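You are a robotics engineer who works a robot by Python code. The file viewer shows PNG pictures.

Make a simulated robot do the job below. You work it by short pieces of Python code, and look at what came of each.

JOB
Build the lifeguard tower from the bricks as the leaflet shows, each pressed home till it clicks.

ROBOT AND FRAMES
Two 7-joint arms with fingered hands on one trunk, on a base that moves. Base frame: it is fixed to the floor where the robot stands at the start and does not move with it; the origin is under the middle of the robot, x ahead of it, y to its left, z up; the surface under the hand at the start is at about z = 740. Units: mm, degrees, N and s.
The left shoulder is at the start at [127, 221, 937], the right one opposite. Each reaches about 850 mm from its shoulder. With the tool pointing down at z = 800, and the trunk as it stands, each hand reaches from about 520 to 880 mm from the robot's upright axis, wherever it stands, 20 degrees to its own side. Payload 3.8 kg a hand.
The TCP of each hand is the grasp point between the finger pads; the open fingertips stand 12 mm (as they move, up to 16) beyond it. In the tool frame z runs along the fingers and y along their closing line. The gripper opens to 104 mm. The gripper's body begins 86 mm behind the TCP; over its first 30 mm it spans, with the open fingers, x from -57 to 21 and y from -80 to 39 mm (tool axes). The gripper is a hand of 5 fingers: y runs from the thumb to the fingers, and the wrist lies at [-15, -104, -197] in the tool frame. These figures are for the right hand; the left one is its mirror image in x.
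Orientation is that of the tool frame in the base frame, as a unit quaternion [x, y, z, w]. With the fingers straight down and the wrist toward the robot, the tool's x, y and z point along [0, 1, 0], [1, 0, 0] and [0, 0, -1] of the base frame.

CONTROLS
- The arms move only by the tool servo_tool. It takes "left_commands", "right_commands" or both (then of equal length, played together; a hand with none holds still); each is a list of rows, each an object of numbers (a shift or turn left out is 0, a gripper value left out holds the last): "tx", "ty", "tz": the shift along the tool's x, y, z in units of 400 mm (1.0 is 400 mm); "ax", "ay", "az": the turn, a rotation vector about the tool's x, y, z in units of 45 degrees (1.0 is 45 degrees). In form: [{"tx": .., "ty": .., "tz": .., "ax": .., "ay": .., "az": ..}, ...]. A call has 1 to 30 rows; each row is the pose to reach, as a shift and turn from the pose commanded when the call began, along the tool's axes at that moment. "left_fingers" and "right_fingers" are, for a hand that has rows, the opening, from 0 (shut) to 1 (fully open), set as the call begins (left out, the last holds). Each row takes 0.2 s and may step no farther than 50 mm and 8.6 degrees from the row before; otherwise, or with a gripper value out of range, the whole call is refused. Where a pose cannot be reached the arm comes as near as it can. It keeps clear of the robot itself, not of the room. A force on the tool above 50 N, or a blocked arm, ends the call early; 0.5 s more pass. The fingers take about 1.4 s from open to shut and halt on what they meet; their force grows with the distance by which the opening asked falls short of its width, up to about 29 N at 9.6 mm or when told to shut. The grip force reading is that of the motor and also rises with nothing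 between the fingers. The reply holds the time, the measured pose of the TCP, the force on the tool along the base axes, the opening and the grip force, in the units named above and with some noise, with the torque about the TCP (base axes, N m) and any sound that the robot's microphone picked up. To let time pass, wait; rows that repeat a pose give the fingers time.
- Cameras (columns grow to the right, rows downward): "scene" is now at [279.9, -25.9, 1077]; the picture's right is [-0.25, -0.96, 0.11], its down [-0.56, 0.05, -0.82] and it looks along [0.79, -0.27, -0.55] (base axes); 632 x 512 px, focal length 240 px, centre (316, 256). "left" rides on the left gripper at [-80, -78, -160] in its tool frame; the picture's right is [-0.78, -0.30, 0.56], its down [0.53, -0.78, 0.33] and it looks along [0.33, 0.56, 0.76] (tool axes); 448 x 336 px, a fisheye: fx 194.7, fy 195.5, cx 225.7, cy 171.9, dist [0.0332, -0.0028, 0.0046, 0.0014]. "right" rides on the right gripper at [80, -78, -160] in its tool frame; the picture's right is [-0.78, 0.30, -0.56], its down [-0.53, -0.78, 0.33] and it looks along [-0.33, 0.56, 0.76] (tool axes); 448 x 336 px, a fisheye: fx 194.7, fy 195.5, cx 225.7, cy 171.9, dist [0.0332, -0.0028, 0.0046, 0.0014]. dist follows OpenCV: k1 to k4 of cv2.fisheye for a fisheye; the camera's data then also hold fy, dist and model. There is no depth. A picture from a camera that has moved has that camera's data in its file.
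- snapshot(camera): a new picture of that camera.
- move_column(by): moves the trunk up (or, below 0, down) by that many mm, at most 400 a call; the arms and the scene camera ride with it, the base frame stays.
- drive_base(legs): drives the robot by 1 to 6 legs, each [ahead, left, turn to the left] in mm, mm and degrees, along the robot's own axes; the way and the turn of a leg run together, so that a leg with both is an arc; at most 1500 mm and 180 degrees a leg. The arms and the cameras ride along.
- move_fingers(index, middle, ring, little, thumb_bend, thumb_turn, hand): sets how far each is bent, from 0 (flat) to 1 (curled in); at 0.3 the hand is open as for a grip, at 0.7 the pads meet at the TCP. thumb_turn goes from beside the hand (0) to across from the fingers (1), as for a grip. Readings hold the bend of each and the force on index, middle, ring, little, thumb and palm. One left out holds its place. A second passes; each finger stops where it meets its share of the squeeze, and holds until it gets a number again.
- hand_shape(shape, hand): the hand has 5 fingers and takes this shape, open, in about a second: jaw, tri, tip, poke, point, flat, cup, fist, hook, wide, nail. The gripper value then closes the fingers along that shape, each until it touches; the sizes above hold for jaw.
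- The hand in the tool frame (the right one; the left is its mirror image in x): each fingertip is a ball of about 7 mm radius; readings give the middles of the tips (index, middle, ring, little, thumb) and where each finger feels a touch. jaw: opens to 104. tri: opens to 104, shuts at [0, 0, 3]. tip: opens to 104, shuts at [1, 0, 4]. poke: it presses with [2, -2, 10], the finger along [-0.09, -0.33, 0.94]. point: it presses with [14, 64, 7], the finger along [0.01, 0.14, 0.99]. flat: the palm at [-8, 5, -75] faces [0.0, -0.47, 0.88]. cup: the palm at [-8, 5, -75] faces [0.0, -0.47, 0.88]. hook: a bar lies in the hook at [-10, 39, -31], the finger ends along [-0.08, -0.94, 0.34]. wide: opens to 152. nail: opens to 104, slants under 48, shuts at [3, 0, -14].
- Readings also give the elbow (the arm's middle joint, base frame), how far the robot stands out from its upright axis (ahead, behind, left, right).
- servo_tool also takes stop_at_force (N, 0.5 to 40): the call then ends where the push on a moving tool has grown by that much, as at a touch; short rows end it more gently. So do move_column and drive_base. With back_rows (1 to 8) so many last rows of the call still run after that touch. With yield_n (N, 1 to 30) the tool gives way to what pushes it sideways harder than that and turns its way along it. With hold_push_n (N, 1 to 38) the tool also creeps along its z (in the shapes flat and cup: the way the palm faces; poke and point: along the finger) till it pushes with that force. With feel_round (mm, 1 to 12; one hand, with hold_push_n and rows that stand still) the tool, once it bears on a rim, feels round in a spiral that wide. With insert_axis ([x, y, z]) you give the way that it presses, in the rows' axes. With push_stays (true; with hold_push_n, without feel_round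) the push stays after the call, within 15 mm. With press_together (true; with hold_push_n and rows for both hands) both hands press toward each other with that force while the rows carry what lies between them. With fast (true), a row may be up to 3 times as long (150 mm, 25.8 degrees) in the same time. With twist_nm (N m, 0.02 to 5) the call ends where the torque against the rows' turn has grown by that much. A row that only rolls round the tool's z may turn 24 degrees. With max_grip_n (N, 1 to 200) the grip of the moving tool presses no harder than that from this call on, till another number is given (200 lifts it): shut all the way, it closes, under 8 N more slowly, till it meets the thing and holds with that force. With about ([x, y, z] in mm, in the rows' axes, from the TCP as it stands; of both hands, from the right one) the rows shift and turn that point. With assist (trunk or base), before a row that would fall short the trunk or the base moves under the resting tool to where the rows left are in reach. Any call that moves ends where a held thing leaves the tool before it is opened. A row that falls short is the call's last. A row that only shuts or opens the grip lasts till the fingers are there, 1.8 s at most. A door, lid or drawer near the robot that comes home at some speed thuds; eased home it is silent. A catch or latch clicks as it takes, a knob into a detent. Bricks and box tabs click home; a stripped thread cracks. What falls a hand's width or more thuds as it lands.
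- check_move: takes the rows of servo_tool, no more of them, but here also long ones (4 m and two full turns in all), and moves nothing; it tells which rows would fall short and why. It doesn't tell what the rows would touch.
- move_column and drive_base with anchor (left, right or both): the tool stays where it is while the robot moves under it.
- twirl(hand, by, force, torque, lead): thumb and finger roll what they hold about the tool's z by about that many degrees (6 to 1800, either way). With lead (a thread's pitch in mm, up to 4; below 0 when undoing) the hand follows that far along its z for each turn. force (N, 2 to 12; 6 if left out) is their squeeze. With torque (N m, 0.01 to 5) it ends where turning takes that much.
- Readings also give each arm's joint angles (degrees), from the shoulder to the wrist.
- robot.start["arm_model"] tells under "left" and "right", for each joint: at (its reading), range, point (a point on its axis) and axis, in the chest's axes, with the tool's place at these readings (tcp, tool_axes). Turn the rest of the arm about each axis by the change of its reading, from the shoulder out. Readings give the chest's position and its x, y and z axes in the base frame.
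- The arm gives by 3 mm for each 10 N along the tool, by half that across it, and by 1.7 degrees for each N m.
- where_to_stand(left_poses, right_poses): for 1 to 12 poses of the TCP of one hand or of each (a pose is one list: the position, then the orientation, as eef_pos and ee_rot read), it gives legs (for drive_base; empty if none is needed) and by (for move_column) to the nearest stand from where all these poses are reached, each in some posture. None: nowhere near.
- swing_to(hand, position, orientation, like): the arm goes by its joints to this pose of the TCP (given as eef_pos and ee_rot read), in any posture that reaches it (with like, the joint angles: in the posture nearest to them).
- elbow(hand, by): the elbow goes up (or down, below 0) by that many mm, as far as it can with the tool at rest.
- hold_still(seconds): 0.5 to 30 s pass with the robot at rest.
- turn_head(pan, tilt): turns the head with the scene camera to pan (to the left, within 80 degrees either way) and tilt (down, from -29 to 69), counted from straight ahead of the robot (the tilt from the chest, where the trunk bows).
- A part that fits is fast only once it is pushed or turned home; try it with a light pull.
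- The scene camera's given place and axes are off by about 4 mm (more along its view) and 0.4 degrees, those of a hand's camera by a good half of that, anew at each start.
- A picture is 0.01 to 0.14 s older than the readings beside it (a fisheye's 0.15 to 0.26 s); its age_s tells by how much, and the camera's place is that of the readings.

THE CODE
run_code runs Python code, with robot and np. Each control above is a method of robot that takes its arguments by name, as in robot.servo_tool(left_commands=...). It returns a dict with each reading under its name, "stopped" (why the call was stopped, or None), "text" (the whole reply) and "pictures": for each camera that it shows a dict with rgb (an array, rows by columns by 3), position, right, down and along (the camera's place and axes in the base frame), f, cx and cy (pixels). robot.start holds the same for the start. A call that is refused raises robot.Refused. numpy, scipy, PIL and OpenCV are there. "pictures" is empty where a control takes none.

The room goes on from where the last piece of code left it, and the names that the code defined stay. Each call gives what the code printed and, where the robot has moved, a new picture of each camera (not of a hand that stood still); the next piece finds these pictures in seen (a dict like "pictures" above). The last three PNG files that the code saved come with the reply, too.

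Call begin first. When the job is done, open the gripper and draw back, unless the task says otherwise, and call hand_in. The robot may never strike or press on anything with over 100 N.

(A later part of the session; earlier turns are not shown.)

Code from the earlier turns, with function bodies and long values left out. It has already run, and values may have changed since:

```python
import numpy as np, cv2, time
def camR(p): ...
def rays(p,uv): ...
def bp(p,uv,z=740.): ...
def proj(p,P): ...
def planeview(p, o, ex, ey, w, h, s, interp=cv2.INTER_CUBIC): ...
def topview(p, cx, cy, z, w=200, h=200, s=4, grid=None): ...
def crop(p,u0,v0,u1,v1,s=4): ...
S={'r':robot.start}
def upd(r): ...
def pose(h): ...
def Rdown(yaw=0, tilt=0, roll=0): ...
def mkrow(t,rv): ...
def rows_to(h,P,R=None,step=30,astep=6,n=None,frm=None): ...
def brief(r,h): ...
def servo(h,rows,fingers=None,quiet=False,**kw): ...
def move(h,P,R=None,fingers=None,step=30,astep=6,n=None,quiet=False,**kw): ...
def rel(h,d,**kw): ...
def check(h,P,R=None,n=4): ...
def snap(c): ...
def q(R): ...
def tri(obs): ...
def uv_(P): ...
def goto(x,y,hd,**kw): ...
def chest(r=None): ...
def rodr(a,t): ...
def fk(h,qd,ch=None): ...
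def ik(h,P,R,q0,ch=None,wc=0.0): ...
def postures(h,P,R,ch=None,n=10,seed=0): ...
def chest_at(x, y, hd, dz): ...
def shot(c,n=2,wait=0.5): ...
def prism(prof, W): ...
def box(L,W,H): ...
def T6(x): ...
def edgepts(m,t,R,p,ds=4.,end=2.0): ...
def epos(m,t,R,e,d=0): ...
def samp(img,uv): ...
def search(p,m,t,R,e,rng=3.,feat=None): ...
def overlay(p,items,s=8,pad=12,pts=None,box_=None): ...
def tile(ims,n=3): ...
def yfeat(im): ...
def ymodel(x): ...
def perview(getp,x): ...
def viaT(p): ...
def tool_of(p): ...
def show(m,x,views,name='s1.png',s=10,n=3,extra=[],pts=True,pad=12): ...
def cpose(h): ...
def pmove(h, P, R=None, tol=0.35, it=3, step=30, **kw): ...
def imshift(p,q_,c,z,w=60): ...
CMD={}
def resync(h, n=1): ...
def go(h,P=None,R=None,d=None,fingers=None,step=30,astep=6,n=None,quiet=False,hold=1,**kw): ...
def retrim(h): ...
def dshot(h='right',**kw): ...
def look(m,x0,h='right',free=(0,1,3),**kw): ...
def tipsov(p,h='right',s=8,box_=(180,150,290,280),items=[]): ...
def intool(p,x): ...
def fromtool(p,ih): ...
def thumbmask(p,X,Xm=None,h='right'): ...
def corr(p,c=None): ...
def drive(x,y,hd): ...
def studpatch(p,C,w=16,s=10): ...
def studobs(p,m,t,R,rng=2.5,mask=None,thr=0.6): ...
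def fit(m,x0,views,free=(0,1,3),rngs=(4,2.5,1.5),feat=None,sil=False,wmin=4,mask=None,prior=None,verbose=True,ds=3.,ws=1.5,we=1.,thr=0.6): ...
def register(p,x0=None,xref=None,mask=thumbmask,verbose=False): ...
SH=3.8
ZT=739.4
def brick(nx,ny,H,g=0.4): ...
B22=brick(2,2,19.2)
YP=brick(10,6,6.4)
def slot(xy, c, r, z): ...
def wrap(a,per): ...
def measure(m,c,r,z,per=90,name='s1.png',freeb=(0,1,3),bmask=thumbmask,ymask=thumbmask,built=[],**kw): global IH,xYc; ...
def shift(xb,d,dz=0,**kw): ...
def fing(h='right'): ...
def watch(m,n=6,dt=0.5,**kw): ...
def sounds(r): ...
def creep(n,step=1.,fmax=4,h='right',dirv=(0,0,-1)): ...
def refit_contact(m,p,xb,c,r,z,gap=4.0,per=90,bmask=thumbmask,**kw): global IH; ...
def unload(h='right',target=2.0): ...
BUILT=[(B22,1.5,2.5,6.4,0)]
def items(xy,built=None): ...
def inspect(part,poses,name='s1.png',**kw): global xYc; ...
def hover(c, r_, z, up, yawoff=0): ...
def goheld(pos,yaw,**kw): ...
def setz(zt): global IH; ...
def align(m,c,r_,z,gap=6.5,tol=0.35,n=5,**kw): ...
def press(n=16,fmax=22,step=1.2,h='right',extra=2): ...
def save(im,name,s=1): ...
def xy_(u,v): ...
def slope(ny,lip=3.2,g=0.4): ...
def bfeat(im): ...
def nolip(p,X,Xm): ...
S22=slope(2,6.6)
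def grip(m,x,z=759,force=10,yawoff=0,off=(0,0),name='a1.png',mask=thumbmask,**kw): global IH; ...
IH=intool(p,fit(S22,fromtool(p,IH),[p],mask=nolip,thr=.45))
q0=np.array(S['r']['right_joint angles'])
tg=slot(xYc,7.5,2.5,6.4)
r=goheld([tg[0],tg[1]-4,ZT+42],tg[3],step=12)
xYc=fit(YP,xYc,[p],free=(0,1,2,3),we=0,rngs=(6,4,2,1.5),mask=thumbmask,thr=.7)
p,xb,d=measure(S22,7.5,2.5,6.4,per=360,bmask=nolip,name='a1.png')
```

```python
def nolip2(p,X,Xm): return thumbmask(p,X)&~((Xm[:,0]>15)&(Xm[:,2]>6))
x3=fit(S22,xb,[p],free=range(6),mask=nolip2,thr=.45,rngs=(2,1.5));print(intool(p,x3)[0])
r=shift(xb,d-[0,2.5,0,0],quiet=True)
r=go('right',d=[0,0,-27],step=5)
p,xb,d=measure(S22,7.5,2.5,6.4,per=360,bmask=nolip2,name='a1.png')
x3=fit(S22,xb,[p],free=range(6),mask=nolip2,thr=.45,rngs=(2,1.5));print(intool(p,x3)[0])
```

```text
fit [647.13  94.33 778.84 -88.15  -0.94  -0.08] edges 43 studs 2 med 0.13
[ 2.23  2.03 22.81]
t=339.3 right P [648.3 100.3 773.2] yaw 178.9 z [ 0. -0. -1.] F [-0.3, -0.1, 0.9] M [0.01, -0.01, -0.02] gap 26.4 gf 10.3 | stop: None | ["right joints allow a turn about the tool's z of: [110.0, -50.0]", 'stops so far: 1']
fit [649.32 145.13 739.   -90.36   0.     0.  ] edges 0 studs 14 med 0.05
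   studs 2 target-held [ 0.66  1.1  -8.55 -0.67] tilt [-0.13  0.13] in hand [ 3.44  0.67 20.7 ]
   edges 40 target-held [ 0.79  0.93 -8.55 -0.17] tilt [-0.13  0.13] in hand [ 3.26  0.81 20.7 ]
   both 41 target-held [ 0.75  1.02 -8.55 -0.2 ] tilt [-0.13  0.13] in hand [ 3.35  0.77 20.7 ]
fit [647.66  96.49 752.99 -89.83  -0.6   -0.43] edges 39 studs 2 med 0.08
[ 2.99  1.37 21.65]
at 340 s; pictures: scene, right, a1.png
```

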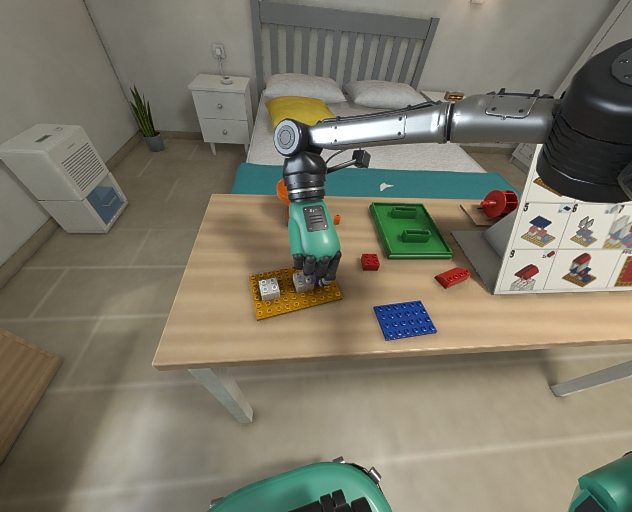

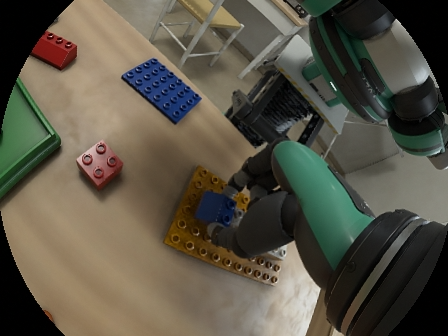

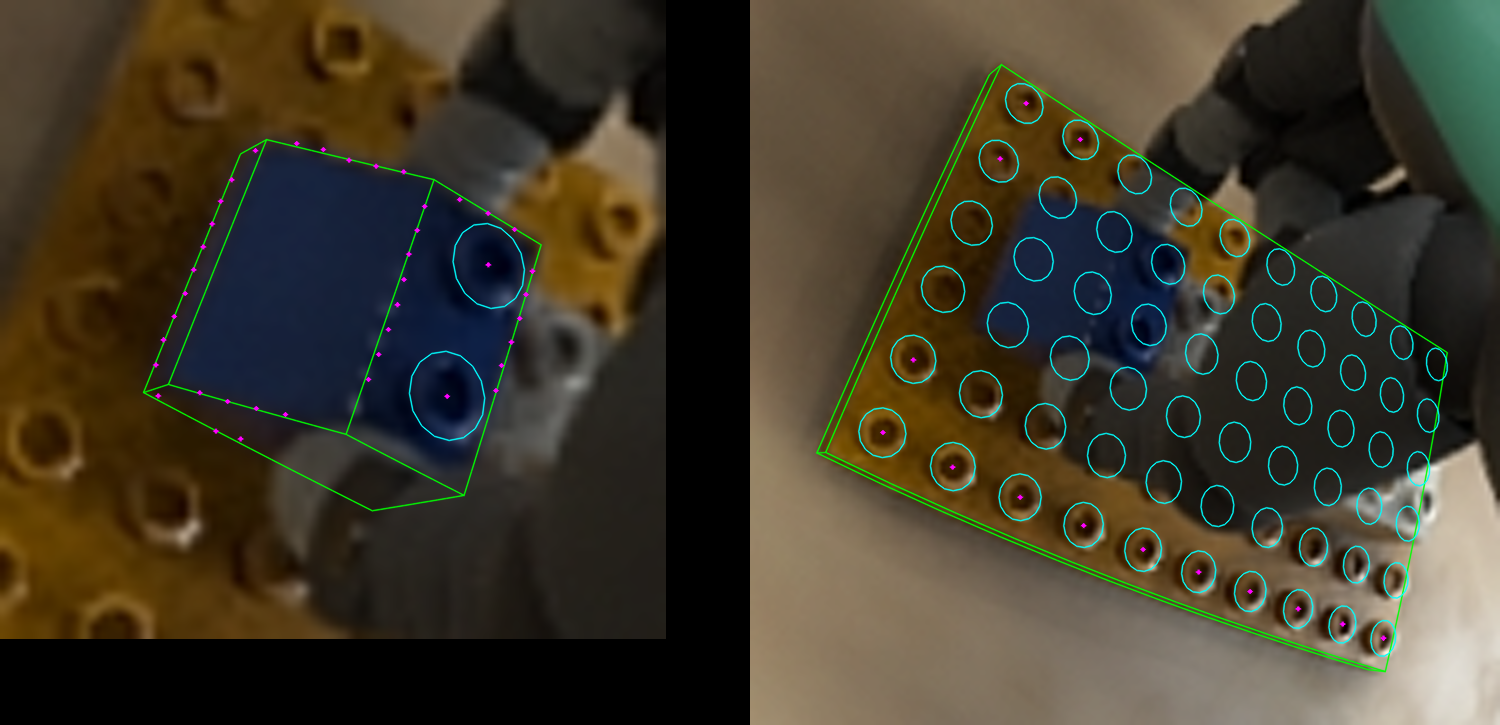

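```python
p,xb,d=align(S22,7.5,2.5,6.4,per=360,bmask=nolip2,name='a1.png')
r=creep(10,fmax=4)
p,xb,d=measure(S22,7.5,2.5,6.4,per=360,bmask=nolip2,name='a1.png')
x3=fit(S22,xb,[p],free=range(6),mask=nolip2,thr=.45,rngs=(2,1.5));print(intool(p,x3)[0])
```

```text
fit [649.31 145.17 738.89 -90.35   0.     0.  ] edges 0 studs 14 med 0.05
   studs 2 target-held [ 0.89  0.72 -8.66 -3.3 ] tilt [-0.13  0.12] in hand [ 3.02  0.91 20.7 ]
   edges 40 target-held [ 0.67  0.88 -8.66 -4.47] tilt [-0.13  0.12] in hand [ 3.18  0.69 20.7 ]
   both 42 target-held [ 0.71  0.79 -8.66 -4.14] tilt [-0.13  0.12] in hand [ 3.09  0.73 20.7 ]
fit [649.7  146.01 738.3  -90.46   0.     0.  ] edges 0 studs 14 med 0.10
   studs 2 target-held [ 0.87  1.36 -7.09  2.11] tilt [-0.02  0.1 ] in hand [ 3.48  1.16 20.7 ]
   edges 37 target-held [ 0.98  1.53 -7.09  2.41] tilt [-0.02  0.1 ] in hand [ 3.66  1.25 20.7 ]
   both 39 target-held [ 0.93  1.43 -7.09  2.41] tilt [-0.02  0.1 ] in hand [ 3.55  1.21 20.7 ]
fit [648.73 146.24 738.45 -90.34   0.     0.  ] edges 0 studs 14 med 0.08
   studs 2 target-held [-1.04  0.16 -6.93 -0.64] tilt [-0.01  0.1 ] in hand [ 3.48  1.06 20.7 ]
   edges 38 target-held [-0.84  0.12 -6.93  0.09] tilt [-0.01  0.1 ] in hand [ 3.45  1.26 20.7 ]
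   both 39 target-held [-0.91  0.13 -6.93 -0.07] tilt [-0.01  0.1 ] in hand [ 3.46  1.19 20.7 ]
fit [648.75 145.95 738.96 -90.38   0.     0.  ] edges 0 studs 15 med 0.10
   studs 2 target-held [-0.34 -0.01 -6.43  0.75] tilt [-0.09  0.04] in hand [ 3.69  1.02 20.7 ]
   edges 36 target-held [-0.06  0.23 -6.43  1.  ] tilt [-0.09  0.04] in hand [ 3.94  1.29 20.7 ]
   both 38 target-held [-0.21  0.08 -6.43  1.31] tilt [-0.09  0.04] in hand [ 3.78  1.15 20.7 ]
fit [649.05 145.9  739.53 -90.34   0.     0.  ] edges 0 studs 15 med 0.09
   studs 2 target-held [ 0.19 -0.02 -5.85  1.6 ] tilt [-0.06  0.12] in hand [ 3.81  1.05 20.7 ]
   edges 37 target-held [ 0.43  0.2  -5.85  1.26] tilt [-0.06  0.12] in hand [ 4.05  1.29 20.7 ]
   both 38 target-held [ 0.29  0.03 -5.85  1.86] tilt [-0.06  0.12] in hand [ 3.87  1.15 20.7 ]
  z 771.5 meas 770.7 F [ 0.18 -0.09 -0.48] M [-0.01, -0.03, -0.03] gap 28.3 ['stops so far: 1']
  z 770.5 meas 770.8 F [-0.32 -0.34  0.07] M [0.02, 0.01, 0.03] gap 27.5 ['stops so far: 1']
  z 769.5 meas 770.1 F [ 0.1  -0.03  0.83] M [0.0, 0.02, 0.02] gap 27.7 ['stops so far: 1']
  z 768.5 meas 770.1 F [-0.44 -0.47  0.6 ] M [-0.02, 0.05, 0.01] gap 27.7 ['stops so far: 1']
  z 767.5 meas 769.7 F [0.53 0.61 2.66] M [0.0, 0.0, -0.01] gap 27.8 ['stops so far: 1']
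  z 766.5 meas 769.4 F [0.36 0.45 4.92] M [-0.01, 0.0, -0.02] gap 28.1 ['stops so far: 1']
fit [648.75 145.99 736.67 -90.52   0.     0.  ] edges 0 studs 15 med 0.14
   studs 2 target-held [-0.78 -0.8  -2.73 -1.46] tilt [ 0.31 -0.09] in hand [ 2.9   0.88 20.7 ]
   edges 38 target-held [-0.29 -0.56 -2.73 -2.5 ] tilt [ 0.31 -0.09] in hand [ 3.14  1.37 20.7 ]
   both 39 target-held [-0.68 -0.73 -2.73 -1.32] tilt [ 0.31 -0.09] in hand [ 2.97  0.98 20.7 ]
fit [647.45  98.57 744.52 -87.07  -2.51  -3.16] edges 36 studs 2 med 0.09
[ 3.11  2.53 21.96]
at 351 s; pictures: scene, right, a1.png
```

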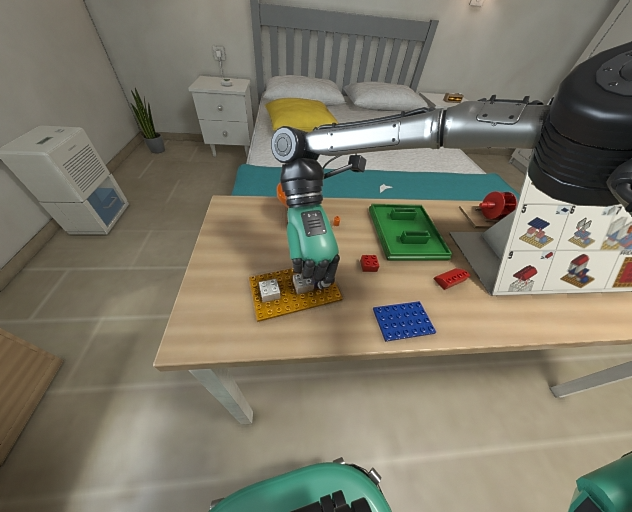

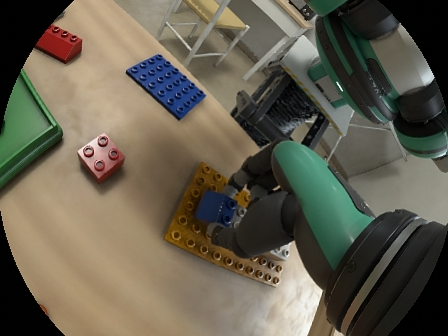

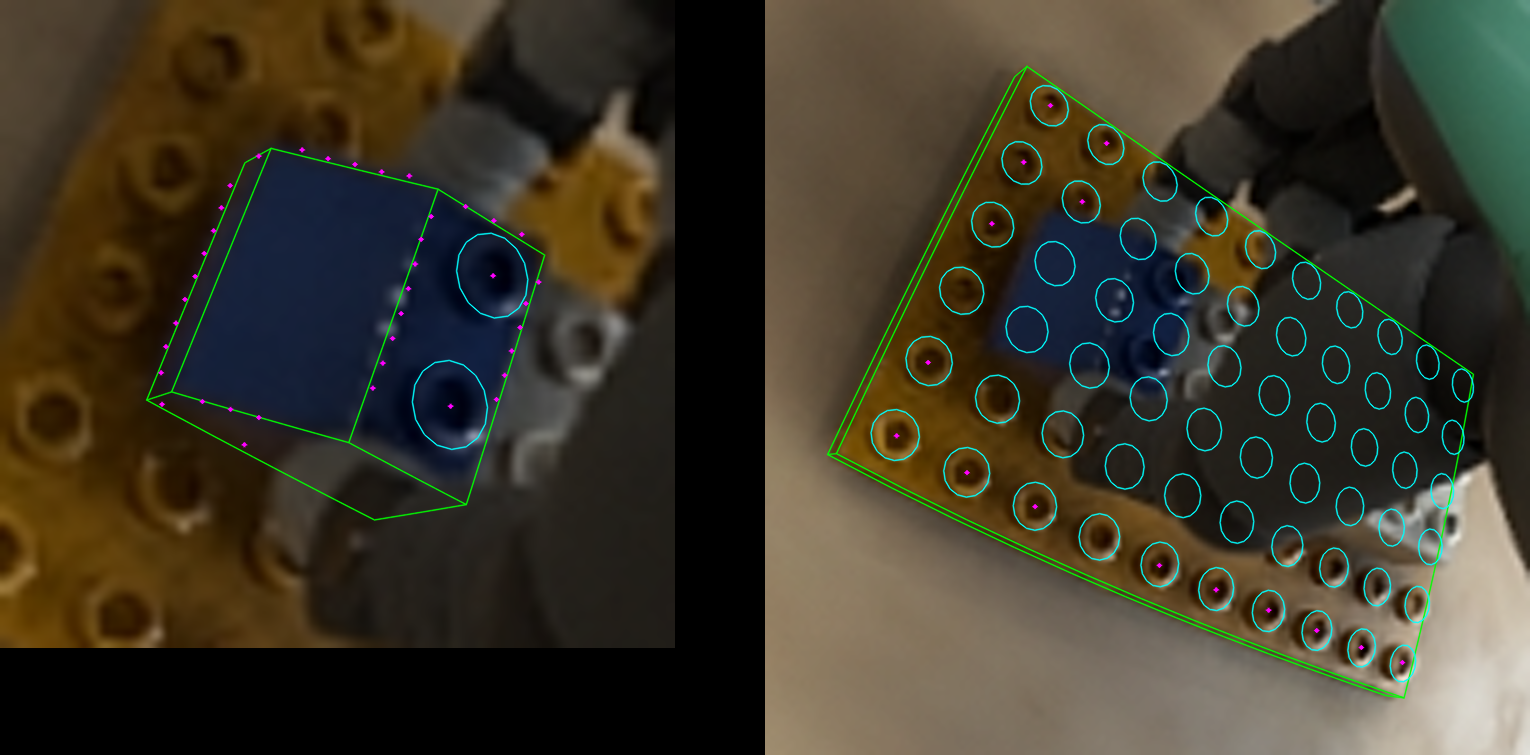

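```python
def sounds(r): return [l for l in r['text'].split('\n') if not (l.startswith(('left_','right_','t:','trunk travel','robot x','stands out','chest ','head pan','right joints allow','left joints allow','stops so far')))]
def state(m,c,r_,z,bmask=thumbmask,per=90,name='a1.png'):
    p,xb,d=measure(m,c,r_,z,per=per,bmask=bmask,name=name)
    x3=fit(m,xb,[p],free=range(6),mask=bmask,thr=.45,rngs=(2,1.5),verbose=False); tg=slot(xYc,c,r_,z)
    print('  6dof off',x3[:3]-tg[:3],'yaw %.1f'%wrap(x3[3]-tg[3],per),'tilt',x3[4:]); return p,xb,d
r=go('right',fingers=0.0,max_grip_n=16,hold=2)
k=press(n=4,fmax=9,step=1.0)
p,xb,d=state(S22,7.5,2.5,6.4,nolip2,360)
```

```text
t=351.4 right P [648.6 102.7 769.4] yaw -179.7 z [ 0.01 -0.   -1.  ] F [0.6, 1.1, 5.3] M [0.01, 0.04, 0.02] gap 27.0 gf 15.9 | stop: None | ["right joints allow a turn about the tool's z of: [120.0, -50.0]", 'stops so far: 1']
  z 765.5 meas 767.2 F [ 0.36 -0.2   5.49] M [-0.03, -0.03, 0.04] gap 26.9 []
  z 764.5 meas 767.1 F [ 0.53 -0.71  5.71] M [-0.02, 0.0, 0.01] gap 26.9 []
  z 763.5 meas 767.0 F [1.   0.2  9.03] M [0.02, -0.03, 0.01] gap 27.0 []
fit [649.28 145.59 735.04 -90.01   0.     0.  ] edges 0 studs 15 med 0.12
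   studs 2 target-held [ 0.57 -1.55 -1.35  0.73] tilt [ 0.44 -0.04] in hand [ 2.58  1.33 20.69]
   edges 36 target-held [ 0.82 -1.08 -1.35 -0.29] tilt [ 0.44 -0.04] in hand [ 3.04  1.58 20.69]
   both 38 target-held [ 0.63 -1.44 -1.35  0.75] tilt [ 0.44 -0.04] in hand [ 2.68  1.39 20.69]
  6dof off [-1.23  0.59  1.39] yaw 0.9 tilt [-1.24 -3.16]
at 354 s; pictures: scene, a1.png
```

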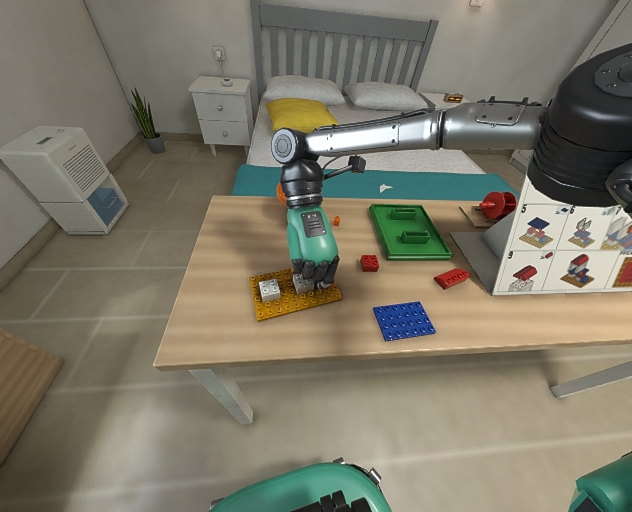

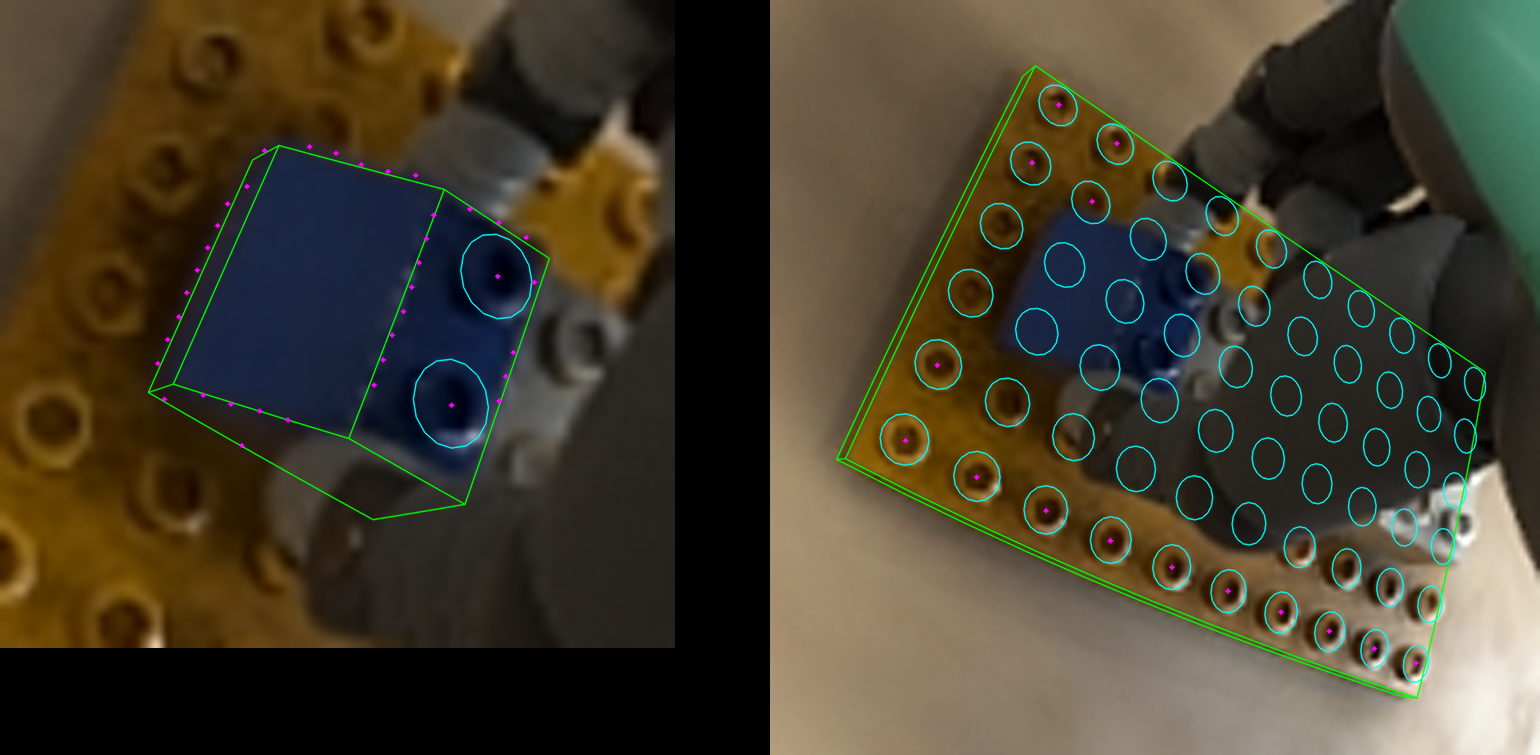

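```python
k=press(n=10,fmax=18,step=1.1,extra=1)
p,xb,d=state(S22,7.5,2.5,6.4,nolip2,360);fing()
```

```text
z 762.4 meas 766.6 F [ 0.64 -0.43 10.99] M [0.0, -0.03, -0.02] gap 27.0 []
  z 761.3 meas 766.4 F [ 0.05 -1.56 12.88] M [0.0, 0.0, -0.04] gap 26.7 []
  z 760.2 meas 766.3 F [ 0.38 -1.77 13.42] M [-0.02, -0.02, -0.02] gap 26.7 []
  z 759.1 meas 766.3 F [ 0.31 -1.56 13.62] M [0.01, -0.03, 0.02] gap 26.7 []
  z 758.0 meas 763.9 F [ 0.24 -1.46 14.01] M [0.03, 0.02, -0.02] gap 27.2 []
  z 756.9 meas 763.7 F [ 0.24 -1.89 15.21] M [0.02, -0.01, -0.02] gap 27.3 []
  z 755.8 meas 763.4 F [ 0.4  -2.03 17.12] M [0.0, -0.04, -0.05] gap 27.6 []
  z 754.7 meas 763.0 F [-0.96 -1.91 18.62] M [0.03, 0.02, -0.02] gap 28.2 ['heard: click']
fit [648.5  145.59 730.56 -90.     0.     0.  ] edges 0 studs 15 med 0.09
   studs 2 target-held [ 1.31 -1.77  2.97  0.55] tilt [ 0.5  -0.02] in hand [ 2.35  2.85 20.68]
   edges 37 target-held [ 1.49 -2.28  2.97 -0.82] tilt [ 0.5  -0.02] in hand [ 1.84  3.02 20.67]
   both 35 target-held [ 1.32 -1.93  2.97  0.08] tilt [ 0.5  -0.02] in hand [ 2.19  2.85 20.68]
  6dof off [-1.91  1.85 -2.48] yaw 0.7 tilt [-2.07  0.5 ]
gap 28.5 gf 16.0 tips [[0.9, 19.4, 2.8], [-9.6, -1.3, -59.0], [0.0, -19.4, 2.5]] ff [18.4, 0.1, 0.0, 0.0, 17.4, 0.0] touch [[-0.7, 15.7, 3.3], None, None, None, [-0.2, -16.0, 2.1]]
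at 360 s; pictures: scene, right, a1.png
```

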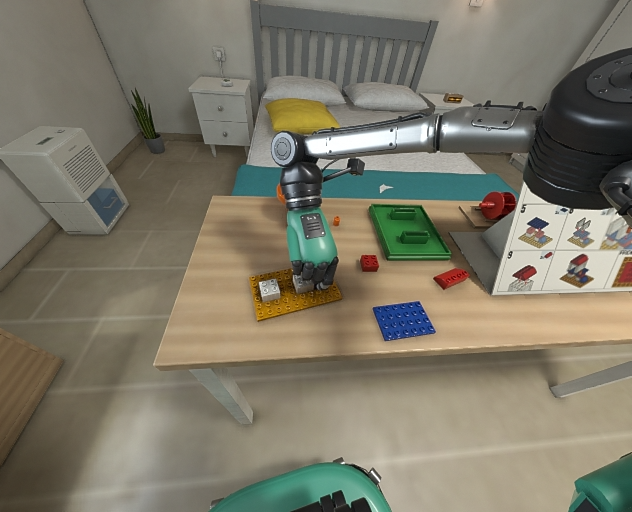

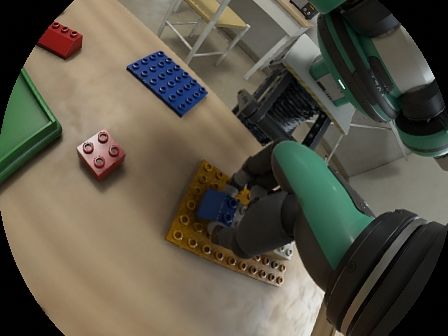

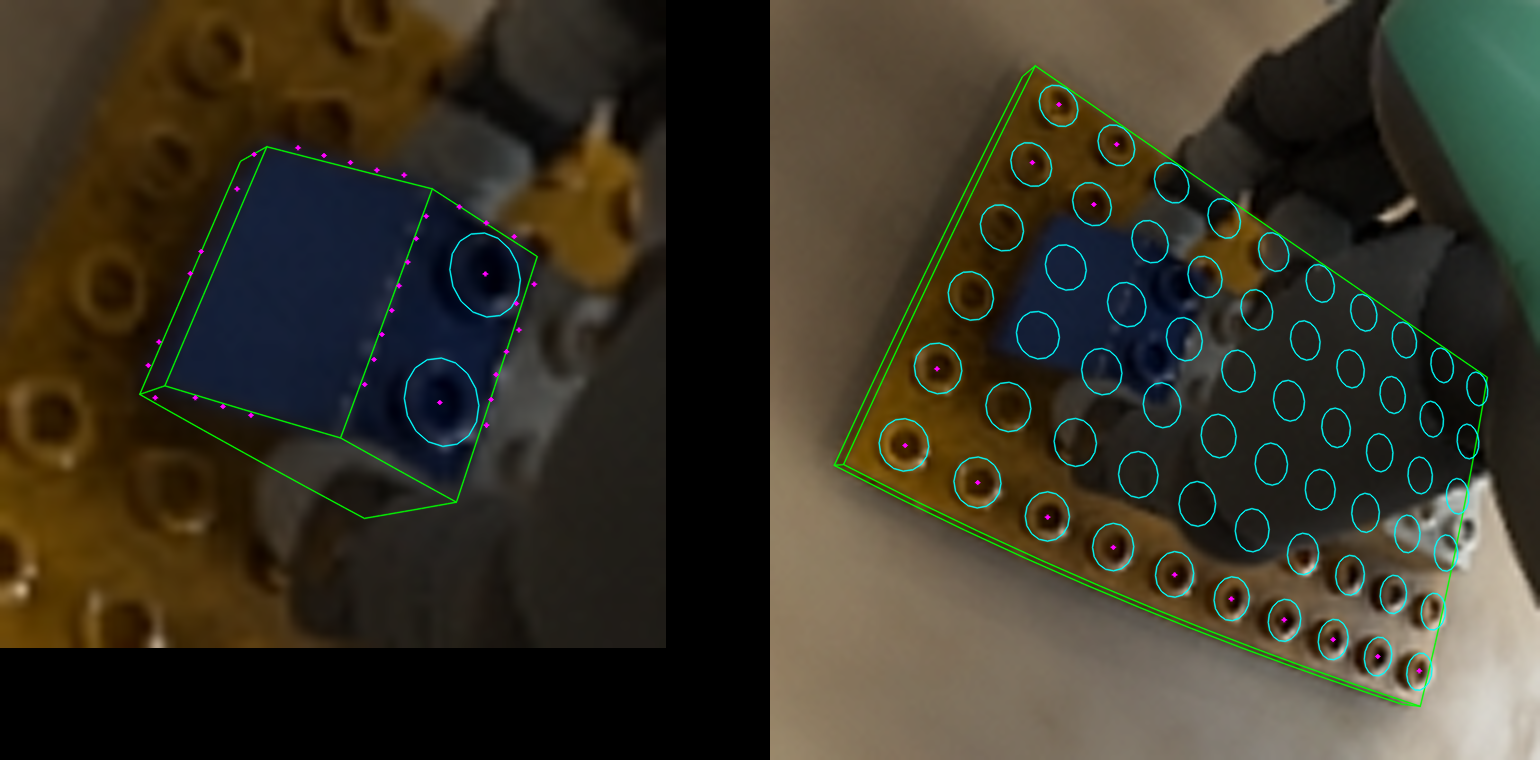

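```python
unload(target=0.5); go('right',fingers=0.48,hold=2); go('right',d=[0,0,45],step=12)
BUILT.append((S22,7.5,2.5,6.4,0))
def inspect(part,poses,name='a1.png',mask=thumbmask,**kw):
    global xYc
    m,c,r_,z,a=part; vs=[]
    for P,R in poses:
        r=go('right',P,R,quiet=True); pp=dshot()
        if not vs:
            x0=np.array(xYc);x0[2]=739.3; xYc=fit(YP,x0,[pp],free=(0,1,2,3),we=0,rngs=(6,4,3,1.5),mask=thumbmask,thr=.7)
        vs.append(register(pp,xref=xYc))
    tg=slot(xYc,c,r_,z)+[0,0,0,a]
    for lab,k in (('studs',dict(we=0,free=(0,1,2,3))),('edges',dict(ws=0,sil=True,free=(0,1,2,3))),('all',dict(free=range(6)))):
        x=fit(m,tg,vs,mask=mask,thr=.45,rngs=(2.5,1.5),verbose=False,**k,**kw);print('  ',lab,'off',x[:4]-tg,x[4:],sum(len(d[2]) for d in fit.D))
    save(tile([overlay(v,[(m,*T6(tg))],s=int(min(10,800/(np.ptp(m['V'],axis=0).max()*1.3+50))),pad=22) for v in vs],min(3,len(vs))),name); return vs
vs=inspect(BUILT[-1],[([600,130,820],Rdown(180)),([640,110,830],Rdown(120)),([700,110,820],Rdown(60)),([690,30,820],Rdown(0))],mask=nolip2)
```

```text
unloaded [-0.38  0.37  0.89] []
t=366.8 right P [649.8 101.8 764.6] yaw -179.7 z [ 0.01 -0.   -1.  ] F [0.0, 0.0, -0.1] M [0.02, -0.01, -0.01] gap 50.1 gf 0.1 | stop: None | ["right joints allow a turn about the tool's z of: [120.0, -50.0]", 'stops so far: 1']
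t=368.1 right P [648.7 101.5 811.6] yaw -179.5 z [ 0.01 -0.   -1.  ] F [-0.2, 0.1, -0.4] M [0.0, 0.03, 0.02] gap 50.1 gf 0.1 | stop: None | ["right joints allow a turn about the tool's z of: [120.0, -50.0]", 'stops so far: 1']
fit [649.36 145.2  740.97 -90.     0.     0.  ] edges 0 studs 32 med 0.12
   studs off [ 0.05 -0.09  0.7   0.3 ] [0. 0.] 7
   edges off [ 0.53 -0.08  1.14  0.51] [0. 0.] 138
   all off [ 0.59 -0.14  1.18 -0.32] [ 1.78 -0.06] 197
at 379 s; pictures: scene, right, a1.png
```

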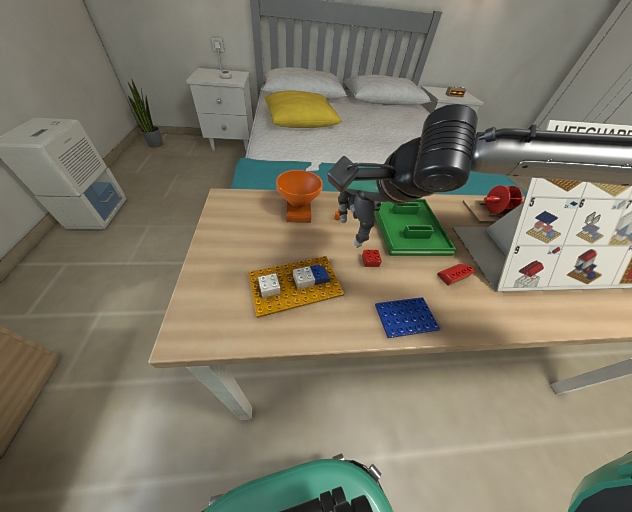

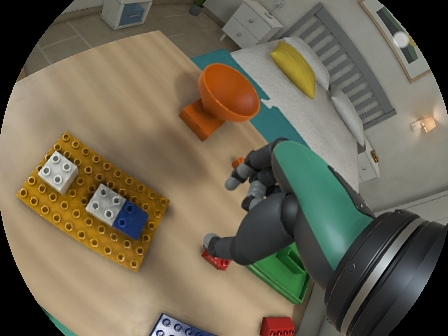

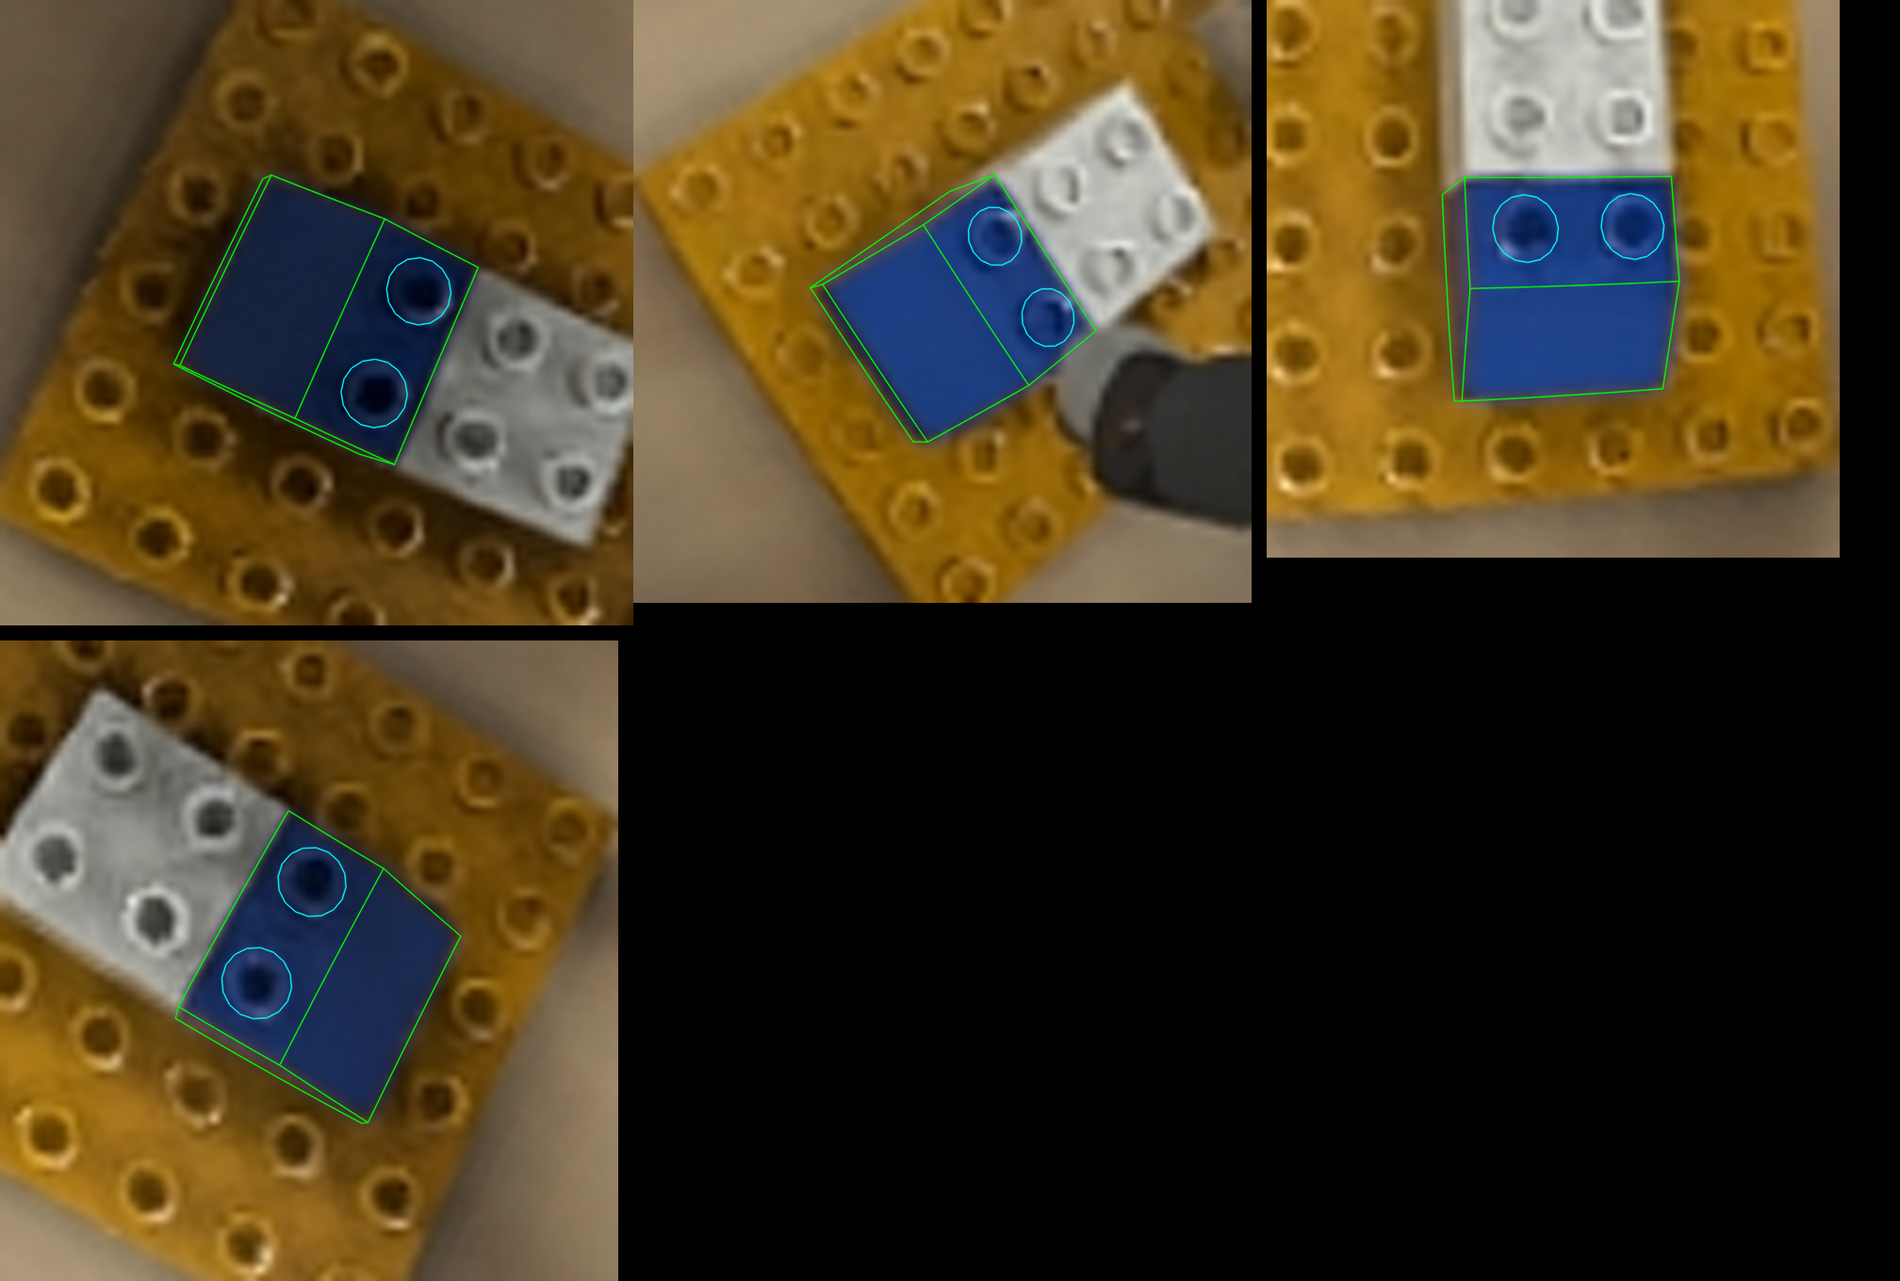

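```python
r=go('right',[650,100,830],Rdown(0))
r=drive(100,310,-5)
r=upd(robot.hand_shape(shape='poke',hand='right'));print(r['right_fingertips'],r['right_finger_gap'])
def plate_now(rngs=(4,3,1.5),z=None):
    global xYc
    p=dshot(); x0=np.array(xYc); x0[2]=739.3 if z is None else z
    xYc=fit(YP,x0,[p],free=(0,1,2,3),we=0,rngs=rngs,mask=thumbmask,thr=.7); return p
r=go('right',[650,100,810],Rdown(0));p=plate_now((6,4,2,1.5))
tip=np.array(S['r']['right_fingertips'][0]);print(tip)
save(tipsov(p,items=items(xYc),box_=(130,130,310,300),s=6),'a1.png')
```

```text
t=380.4 right P [646.6 101.2 828.4] yaw 0.0 z [ 0.  0. -1.] F [-0.4, -0.5, -0.6] M [-0.04, 0.02, 0.01] gap 50.1 gf 0.0 | stop: None | ["right joints allow a turn about the tool's z of: [130.0, -230.0]", 'stops so far: 1']
drive None [102.1, 312.2, -5.1] ['stops so far: 1']
[[2.3, 6.2, 4.9], [-9.0, -2.7, -41.1], [-24.8, -7.1, -52.0], [-38.0, -8.0, -56.0], [11.9, 2.2, -38.4]] 0.0
t=385.0 right P [648.8  98.3 810. ] yaw 0.2 z [ 0.  0. -1.] F [0.3, 0.4, 0.9] M [0.01, -0.01, 0.02] gap 0.0 gf 0.1 | stop: None | ["right joints allow a turn about the tool's z of: [130.0, -210.0]", 'stops so far: 1']
fit [651.28 147.91 740.08 -90.01   0.     0.  ] edges 0 studs 35 med 0.09
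[1.7 1.6 3.2]
at 386 s; pictures: scene, right, left, a1.png
```

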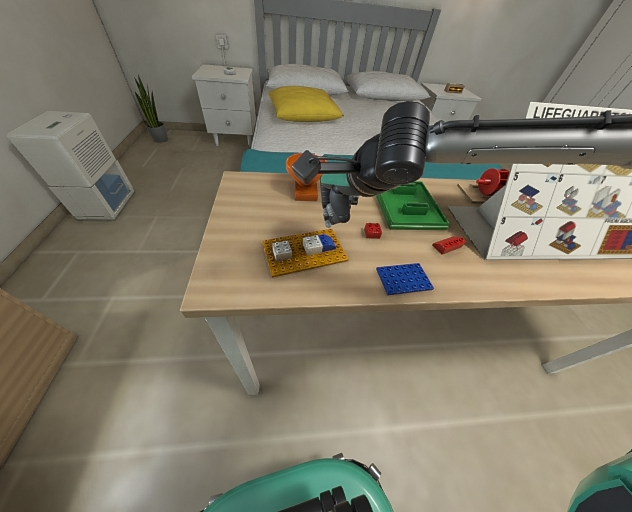

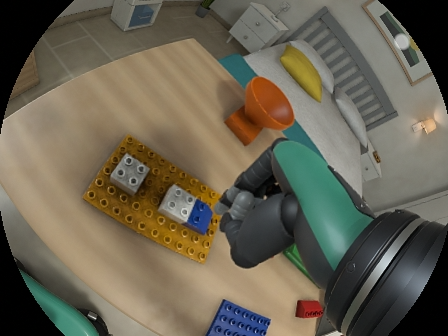

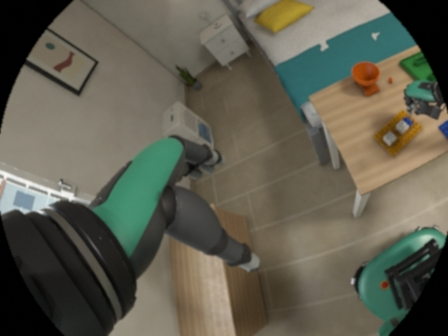

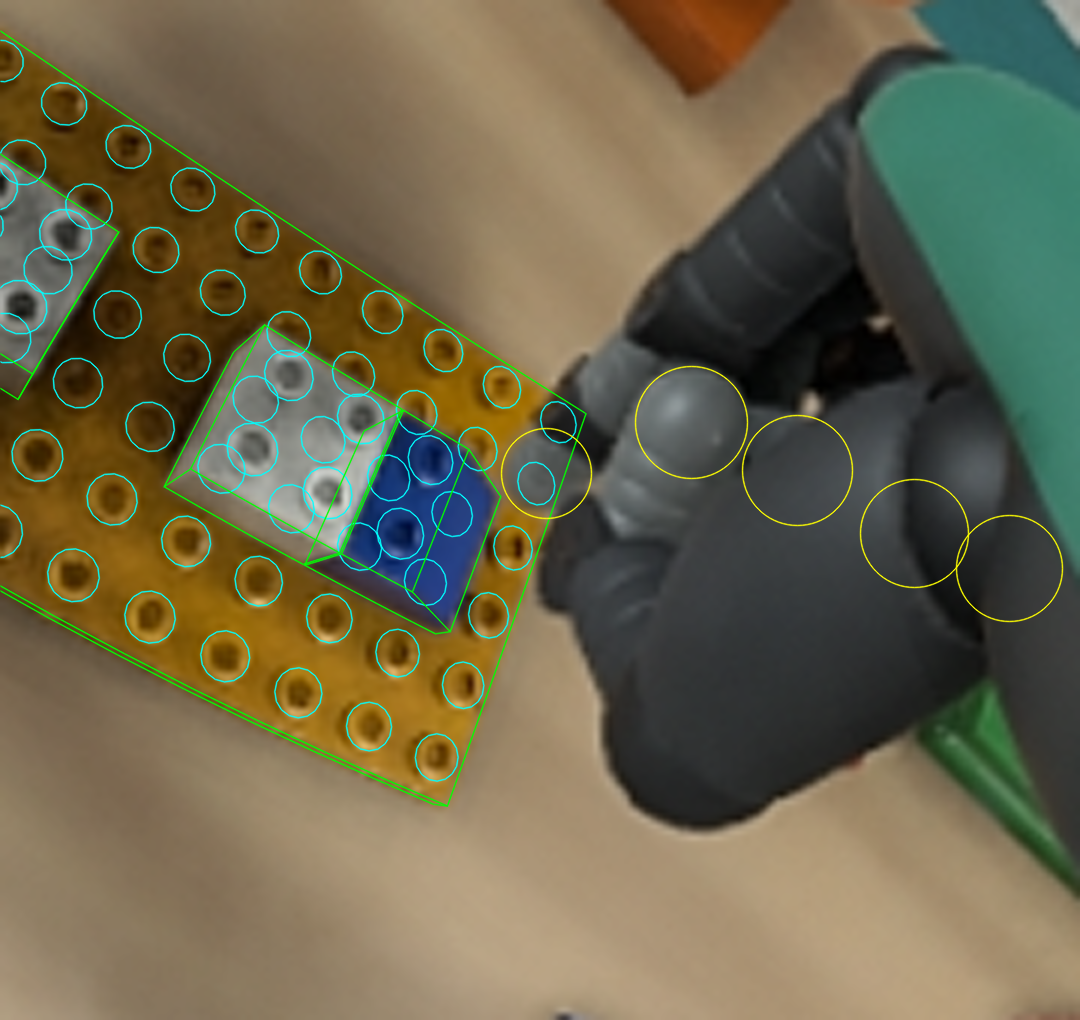

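```python
def Fm(r,h='right'): return np.array(r.get(h+'_mean force',r[h+'_contact_force']))
def relz():
    # height of the tool over the table, from the plate's studs in one picture
    p=shot('right'); x0=np.array(xYc); x0[2]=739.3
    x=fit(YP,x0,[p],free=(0,1,2,3),we=0,rngs=(3,2,1.5),mask=thumbmask,thr=.7,verbose=False); P,R=tool_of(p); return P-x[:3],len(fit.D[0][2])
def poke(c,r_,ztop,fmax=24,yaw=0,tip=(2,1),clear=14,probe=True,stud=SH):
    R=Rdown(yaw); X=slot(xYc,c,r_,ztop)[:3]; P=X-R@[tip[0],tip[1],0]+[0,0,stud+12.5]
    z0=CMD['right'][0][2]
    if z0<P[2]+clear: go('right',d=[0,0,P[2]+clear-z0],quiet=True)
    go('right',np.r_[P[:2],max(CMD['right'][0][2],P[2]+clear)],R,quiet=True); go('right',P+[0,0,3],step=8,quiet=True)
    snd=[];log=[]
    def down(f,st):
        for i in range(25):
            r=go('right',d=[0,0,-st],quiet=True,hold=2); F=Fm(r); snd.extend(sounds(r)); log.append(round(float(F[2]),1))
            if F[2]>f or r['stopped'] or np.hypot(F[0],F[1])>0.6*abs(F[2])+5: break
        return F
    F=down(4,1.2); a=relz() if probe else None; Fa=F[2]
    F=down(fmax,2.0); b=relz() if probe else None
    print('poke',c,r_,'log',log,'F',F,snd)
    for i in range(12):
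        if Fm(S['r'])[2]<Fa+1: break
        go('right',d=[0,0,min(5,max(1,(Fm(S['r'])[2]-Fa)*0.4))],quiet=True,hold=2)
    if probe: cc=relz(); print('   height over top: %.2f at %.1f N, %.2f at %.1f N, %.2f at %.1f N'%(a[0][2]-ztop,Fa,b[0][2]-ztop,F[2],cc[0][2]-ztop,Fm(S['r'])[2]),a[1],cc[1],'xy',a[0][:2],cc[0][:2])
    go('right',np.r_[CMD['right'][0][:2],P[2]+clear],step=8,quiet=True)
    return snd
poke(7,2.5,25.6)
poke(6,2.5,25.6,fmax=20)
poke(1.5,2,25.6,fmax=20)
```

```text
poke 7 2.5 log [-0.3, -0.2, 0.2, 0.3, 0.4, 0.8, 1.6, 4.0, 5.6, 7.9, 11.2, 11.5, 10.0, 13.9, 16.0, 19.6, 23.2, 26.9] F [ 3.79 -3.71 26.92] []
   height over top: 11.83 at 5.6 N, -11.85 at 26.9 N, 12.23 at 5.3 N 33 34 xy [ -2.14 -39.04] [ -4.58 -36.71]
poke 6 2.5 log [-0.1, 0.7, 0.1, -0.4, 0.1, -0.2, -0.1, 1.2, 3.2, 5.8, 10.2, 13.1, 16.0, 18.4, 21.6] F [-0.05 -2.9  21.62] []
   height over top: 11.64 at 5.8 N, 11.47 at 21.6 N, 7.71 at 2.2 N 28 0 xy [ -1.46 -20.47] [ -1.11 -26.82]
poke 1.5 2 log [-0.2, -0.0, 0.2, 0.2, -0.2, 0.2, 2.3, 3.2, 6.2, 9.8, 12.9, 15.5, 17.7, 18.4, 21.9] F [ 3.51 -2.55 21.87] []
   height over top: 12.01 at 6.2 N, 12.17 at 21.9 N, 12.83 at 5.8 N 0 0 xy [-8.75 45.04] [-8.14 46.4 ]
at 456 s; pictures: scene, right
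```

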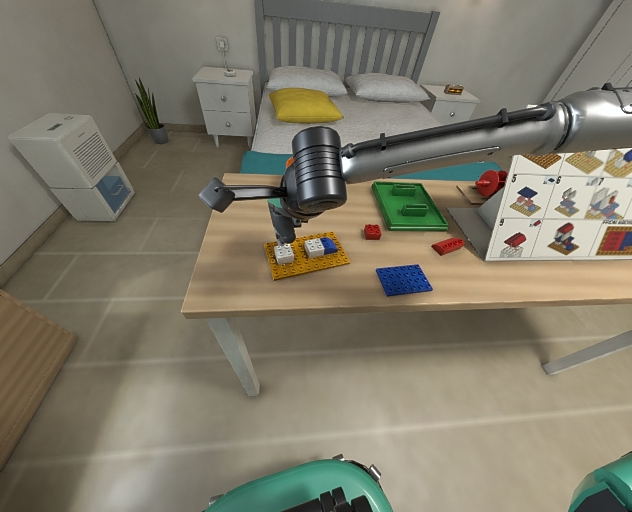

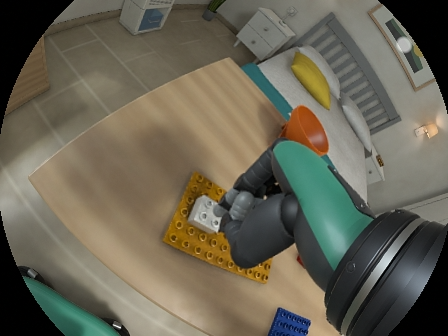

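```python
def findplate(p,z=739.3):
    global xYc
    x0=np.array(xYc);x0[2]=z
    def ym(pc,X,Xm):
        uv=proj(pc,X); ok=thumbmask(pc,X); im=pc['rgb'].astype(float)
        return ok
    x1=fit(YP,x0,[p],free=(0,1,3),ws=0,sil=True,feat=yfeat,wmin=12,rngs=(10,6,3),mask=thumbmask,verbose=False)
    xYc=fit(YP,x1,[p],free=(0,1,2,3),we=0,rngs=(3,2,1.5),mask=thumbmask,thr=.7); print('   outline-studs',x1[:4]-xYc[:4]); return xYc
r=go('right',d=[0,0,40],quiet=True)
r=upd(robot.hand_shape(shape='tri',hand='right'))
r=go('right',[670,20,830],Rdown(0),fingers=0.5)
p=dshot();findplate(p)
xr=fit(B22,[665,-21,739,-15],[p],mask=thumbmask,thr=.45)
save(overlay(p,items(xYc)+[(B22,*T6(xr))],s=7),'a1.png')
r=go('right',[xr[0],xr[1],795],Rdown(xr[3]));print(retrim('right'))
p,xr=look(B22,xr,mask=thumbmask,thr=.45)
x2=grip(B22,xr,z=758.5,name='a2.png')
```

```text
t=460.0 right P [670.9  16.  830.6] yaw 0.0 z [ 0. -0. -1.] F [0.4, -0.4, -0.6] M [0.01, 0.03, -0.05] gap 51.1 gf 0.0 | stop: None | ["right joints allow a turn about the tool's z of: [150.0, -180.0]", 'stops so far: 1']
fit [645.13 147.   738.54 -89.85   0.     0.  ] edges 0 studs 36 med 0.09
   outline-studs [ 0.02  0.16  0.76 -0.01]
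fit [663.98 -17.75 739.   -16.1    0.     0.  ] edges 32 studs 1 med 0.09
t=461.6 right P [661.6 -18.  796.6] yaw -16.4 z [ 0. -0. -1.] F [0.8, -0.1, -0.4] M [0.0, 0.0, 0.01] gap 51.2 gf 0.1 | stop: None | ["right joints allow a turn about the tool's z of: [130.0, -200.0]", 'stops so far: 1']
[0.07 0.52 3.61]
fit [667.33 -22.04 739.   -15.56   0.     0.  ] edges 60 studs 4 med 0.11
F [0.4, 0.0, 0.1] [0.0, 0.0, 0.1, 0.1, 0.0, 0.0]
fit [665.62 -24.45 739.   -15.37   0.     0.  ] edges 49 studs 2 med 0.16
gap 27.8 gf 10.4 tips [[8.5, 19.6, 3.9], [-7.9, 20.1, 2.7], [-0.3, -22.0, 2.9]] ff [4.6, 4.2, 0.0, 0.0, 8.8, 0.1] touch [[8.5, 15.5, 4.2], [-7.9, 14.8, 2.2], None, None, [0.5, -16.4, 3.4]]
fit [668.06 -25.24 739.   -14.33   0.     0.  ] edges 44 studs 4 med 0.17
in hand [-0.13  2.52 19.51] dn [-0.75 -0.62  3.58] [0.49 0.46 5.28]
fit [666.95 -23.45 742.76 -14.83  -0.55  -0.85] edges 43 studs 4 med 0.13
free [ 1.3   0.97 15.74]
at 468 s; pictures: scene, right, a1.png, a2.png
```

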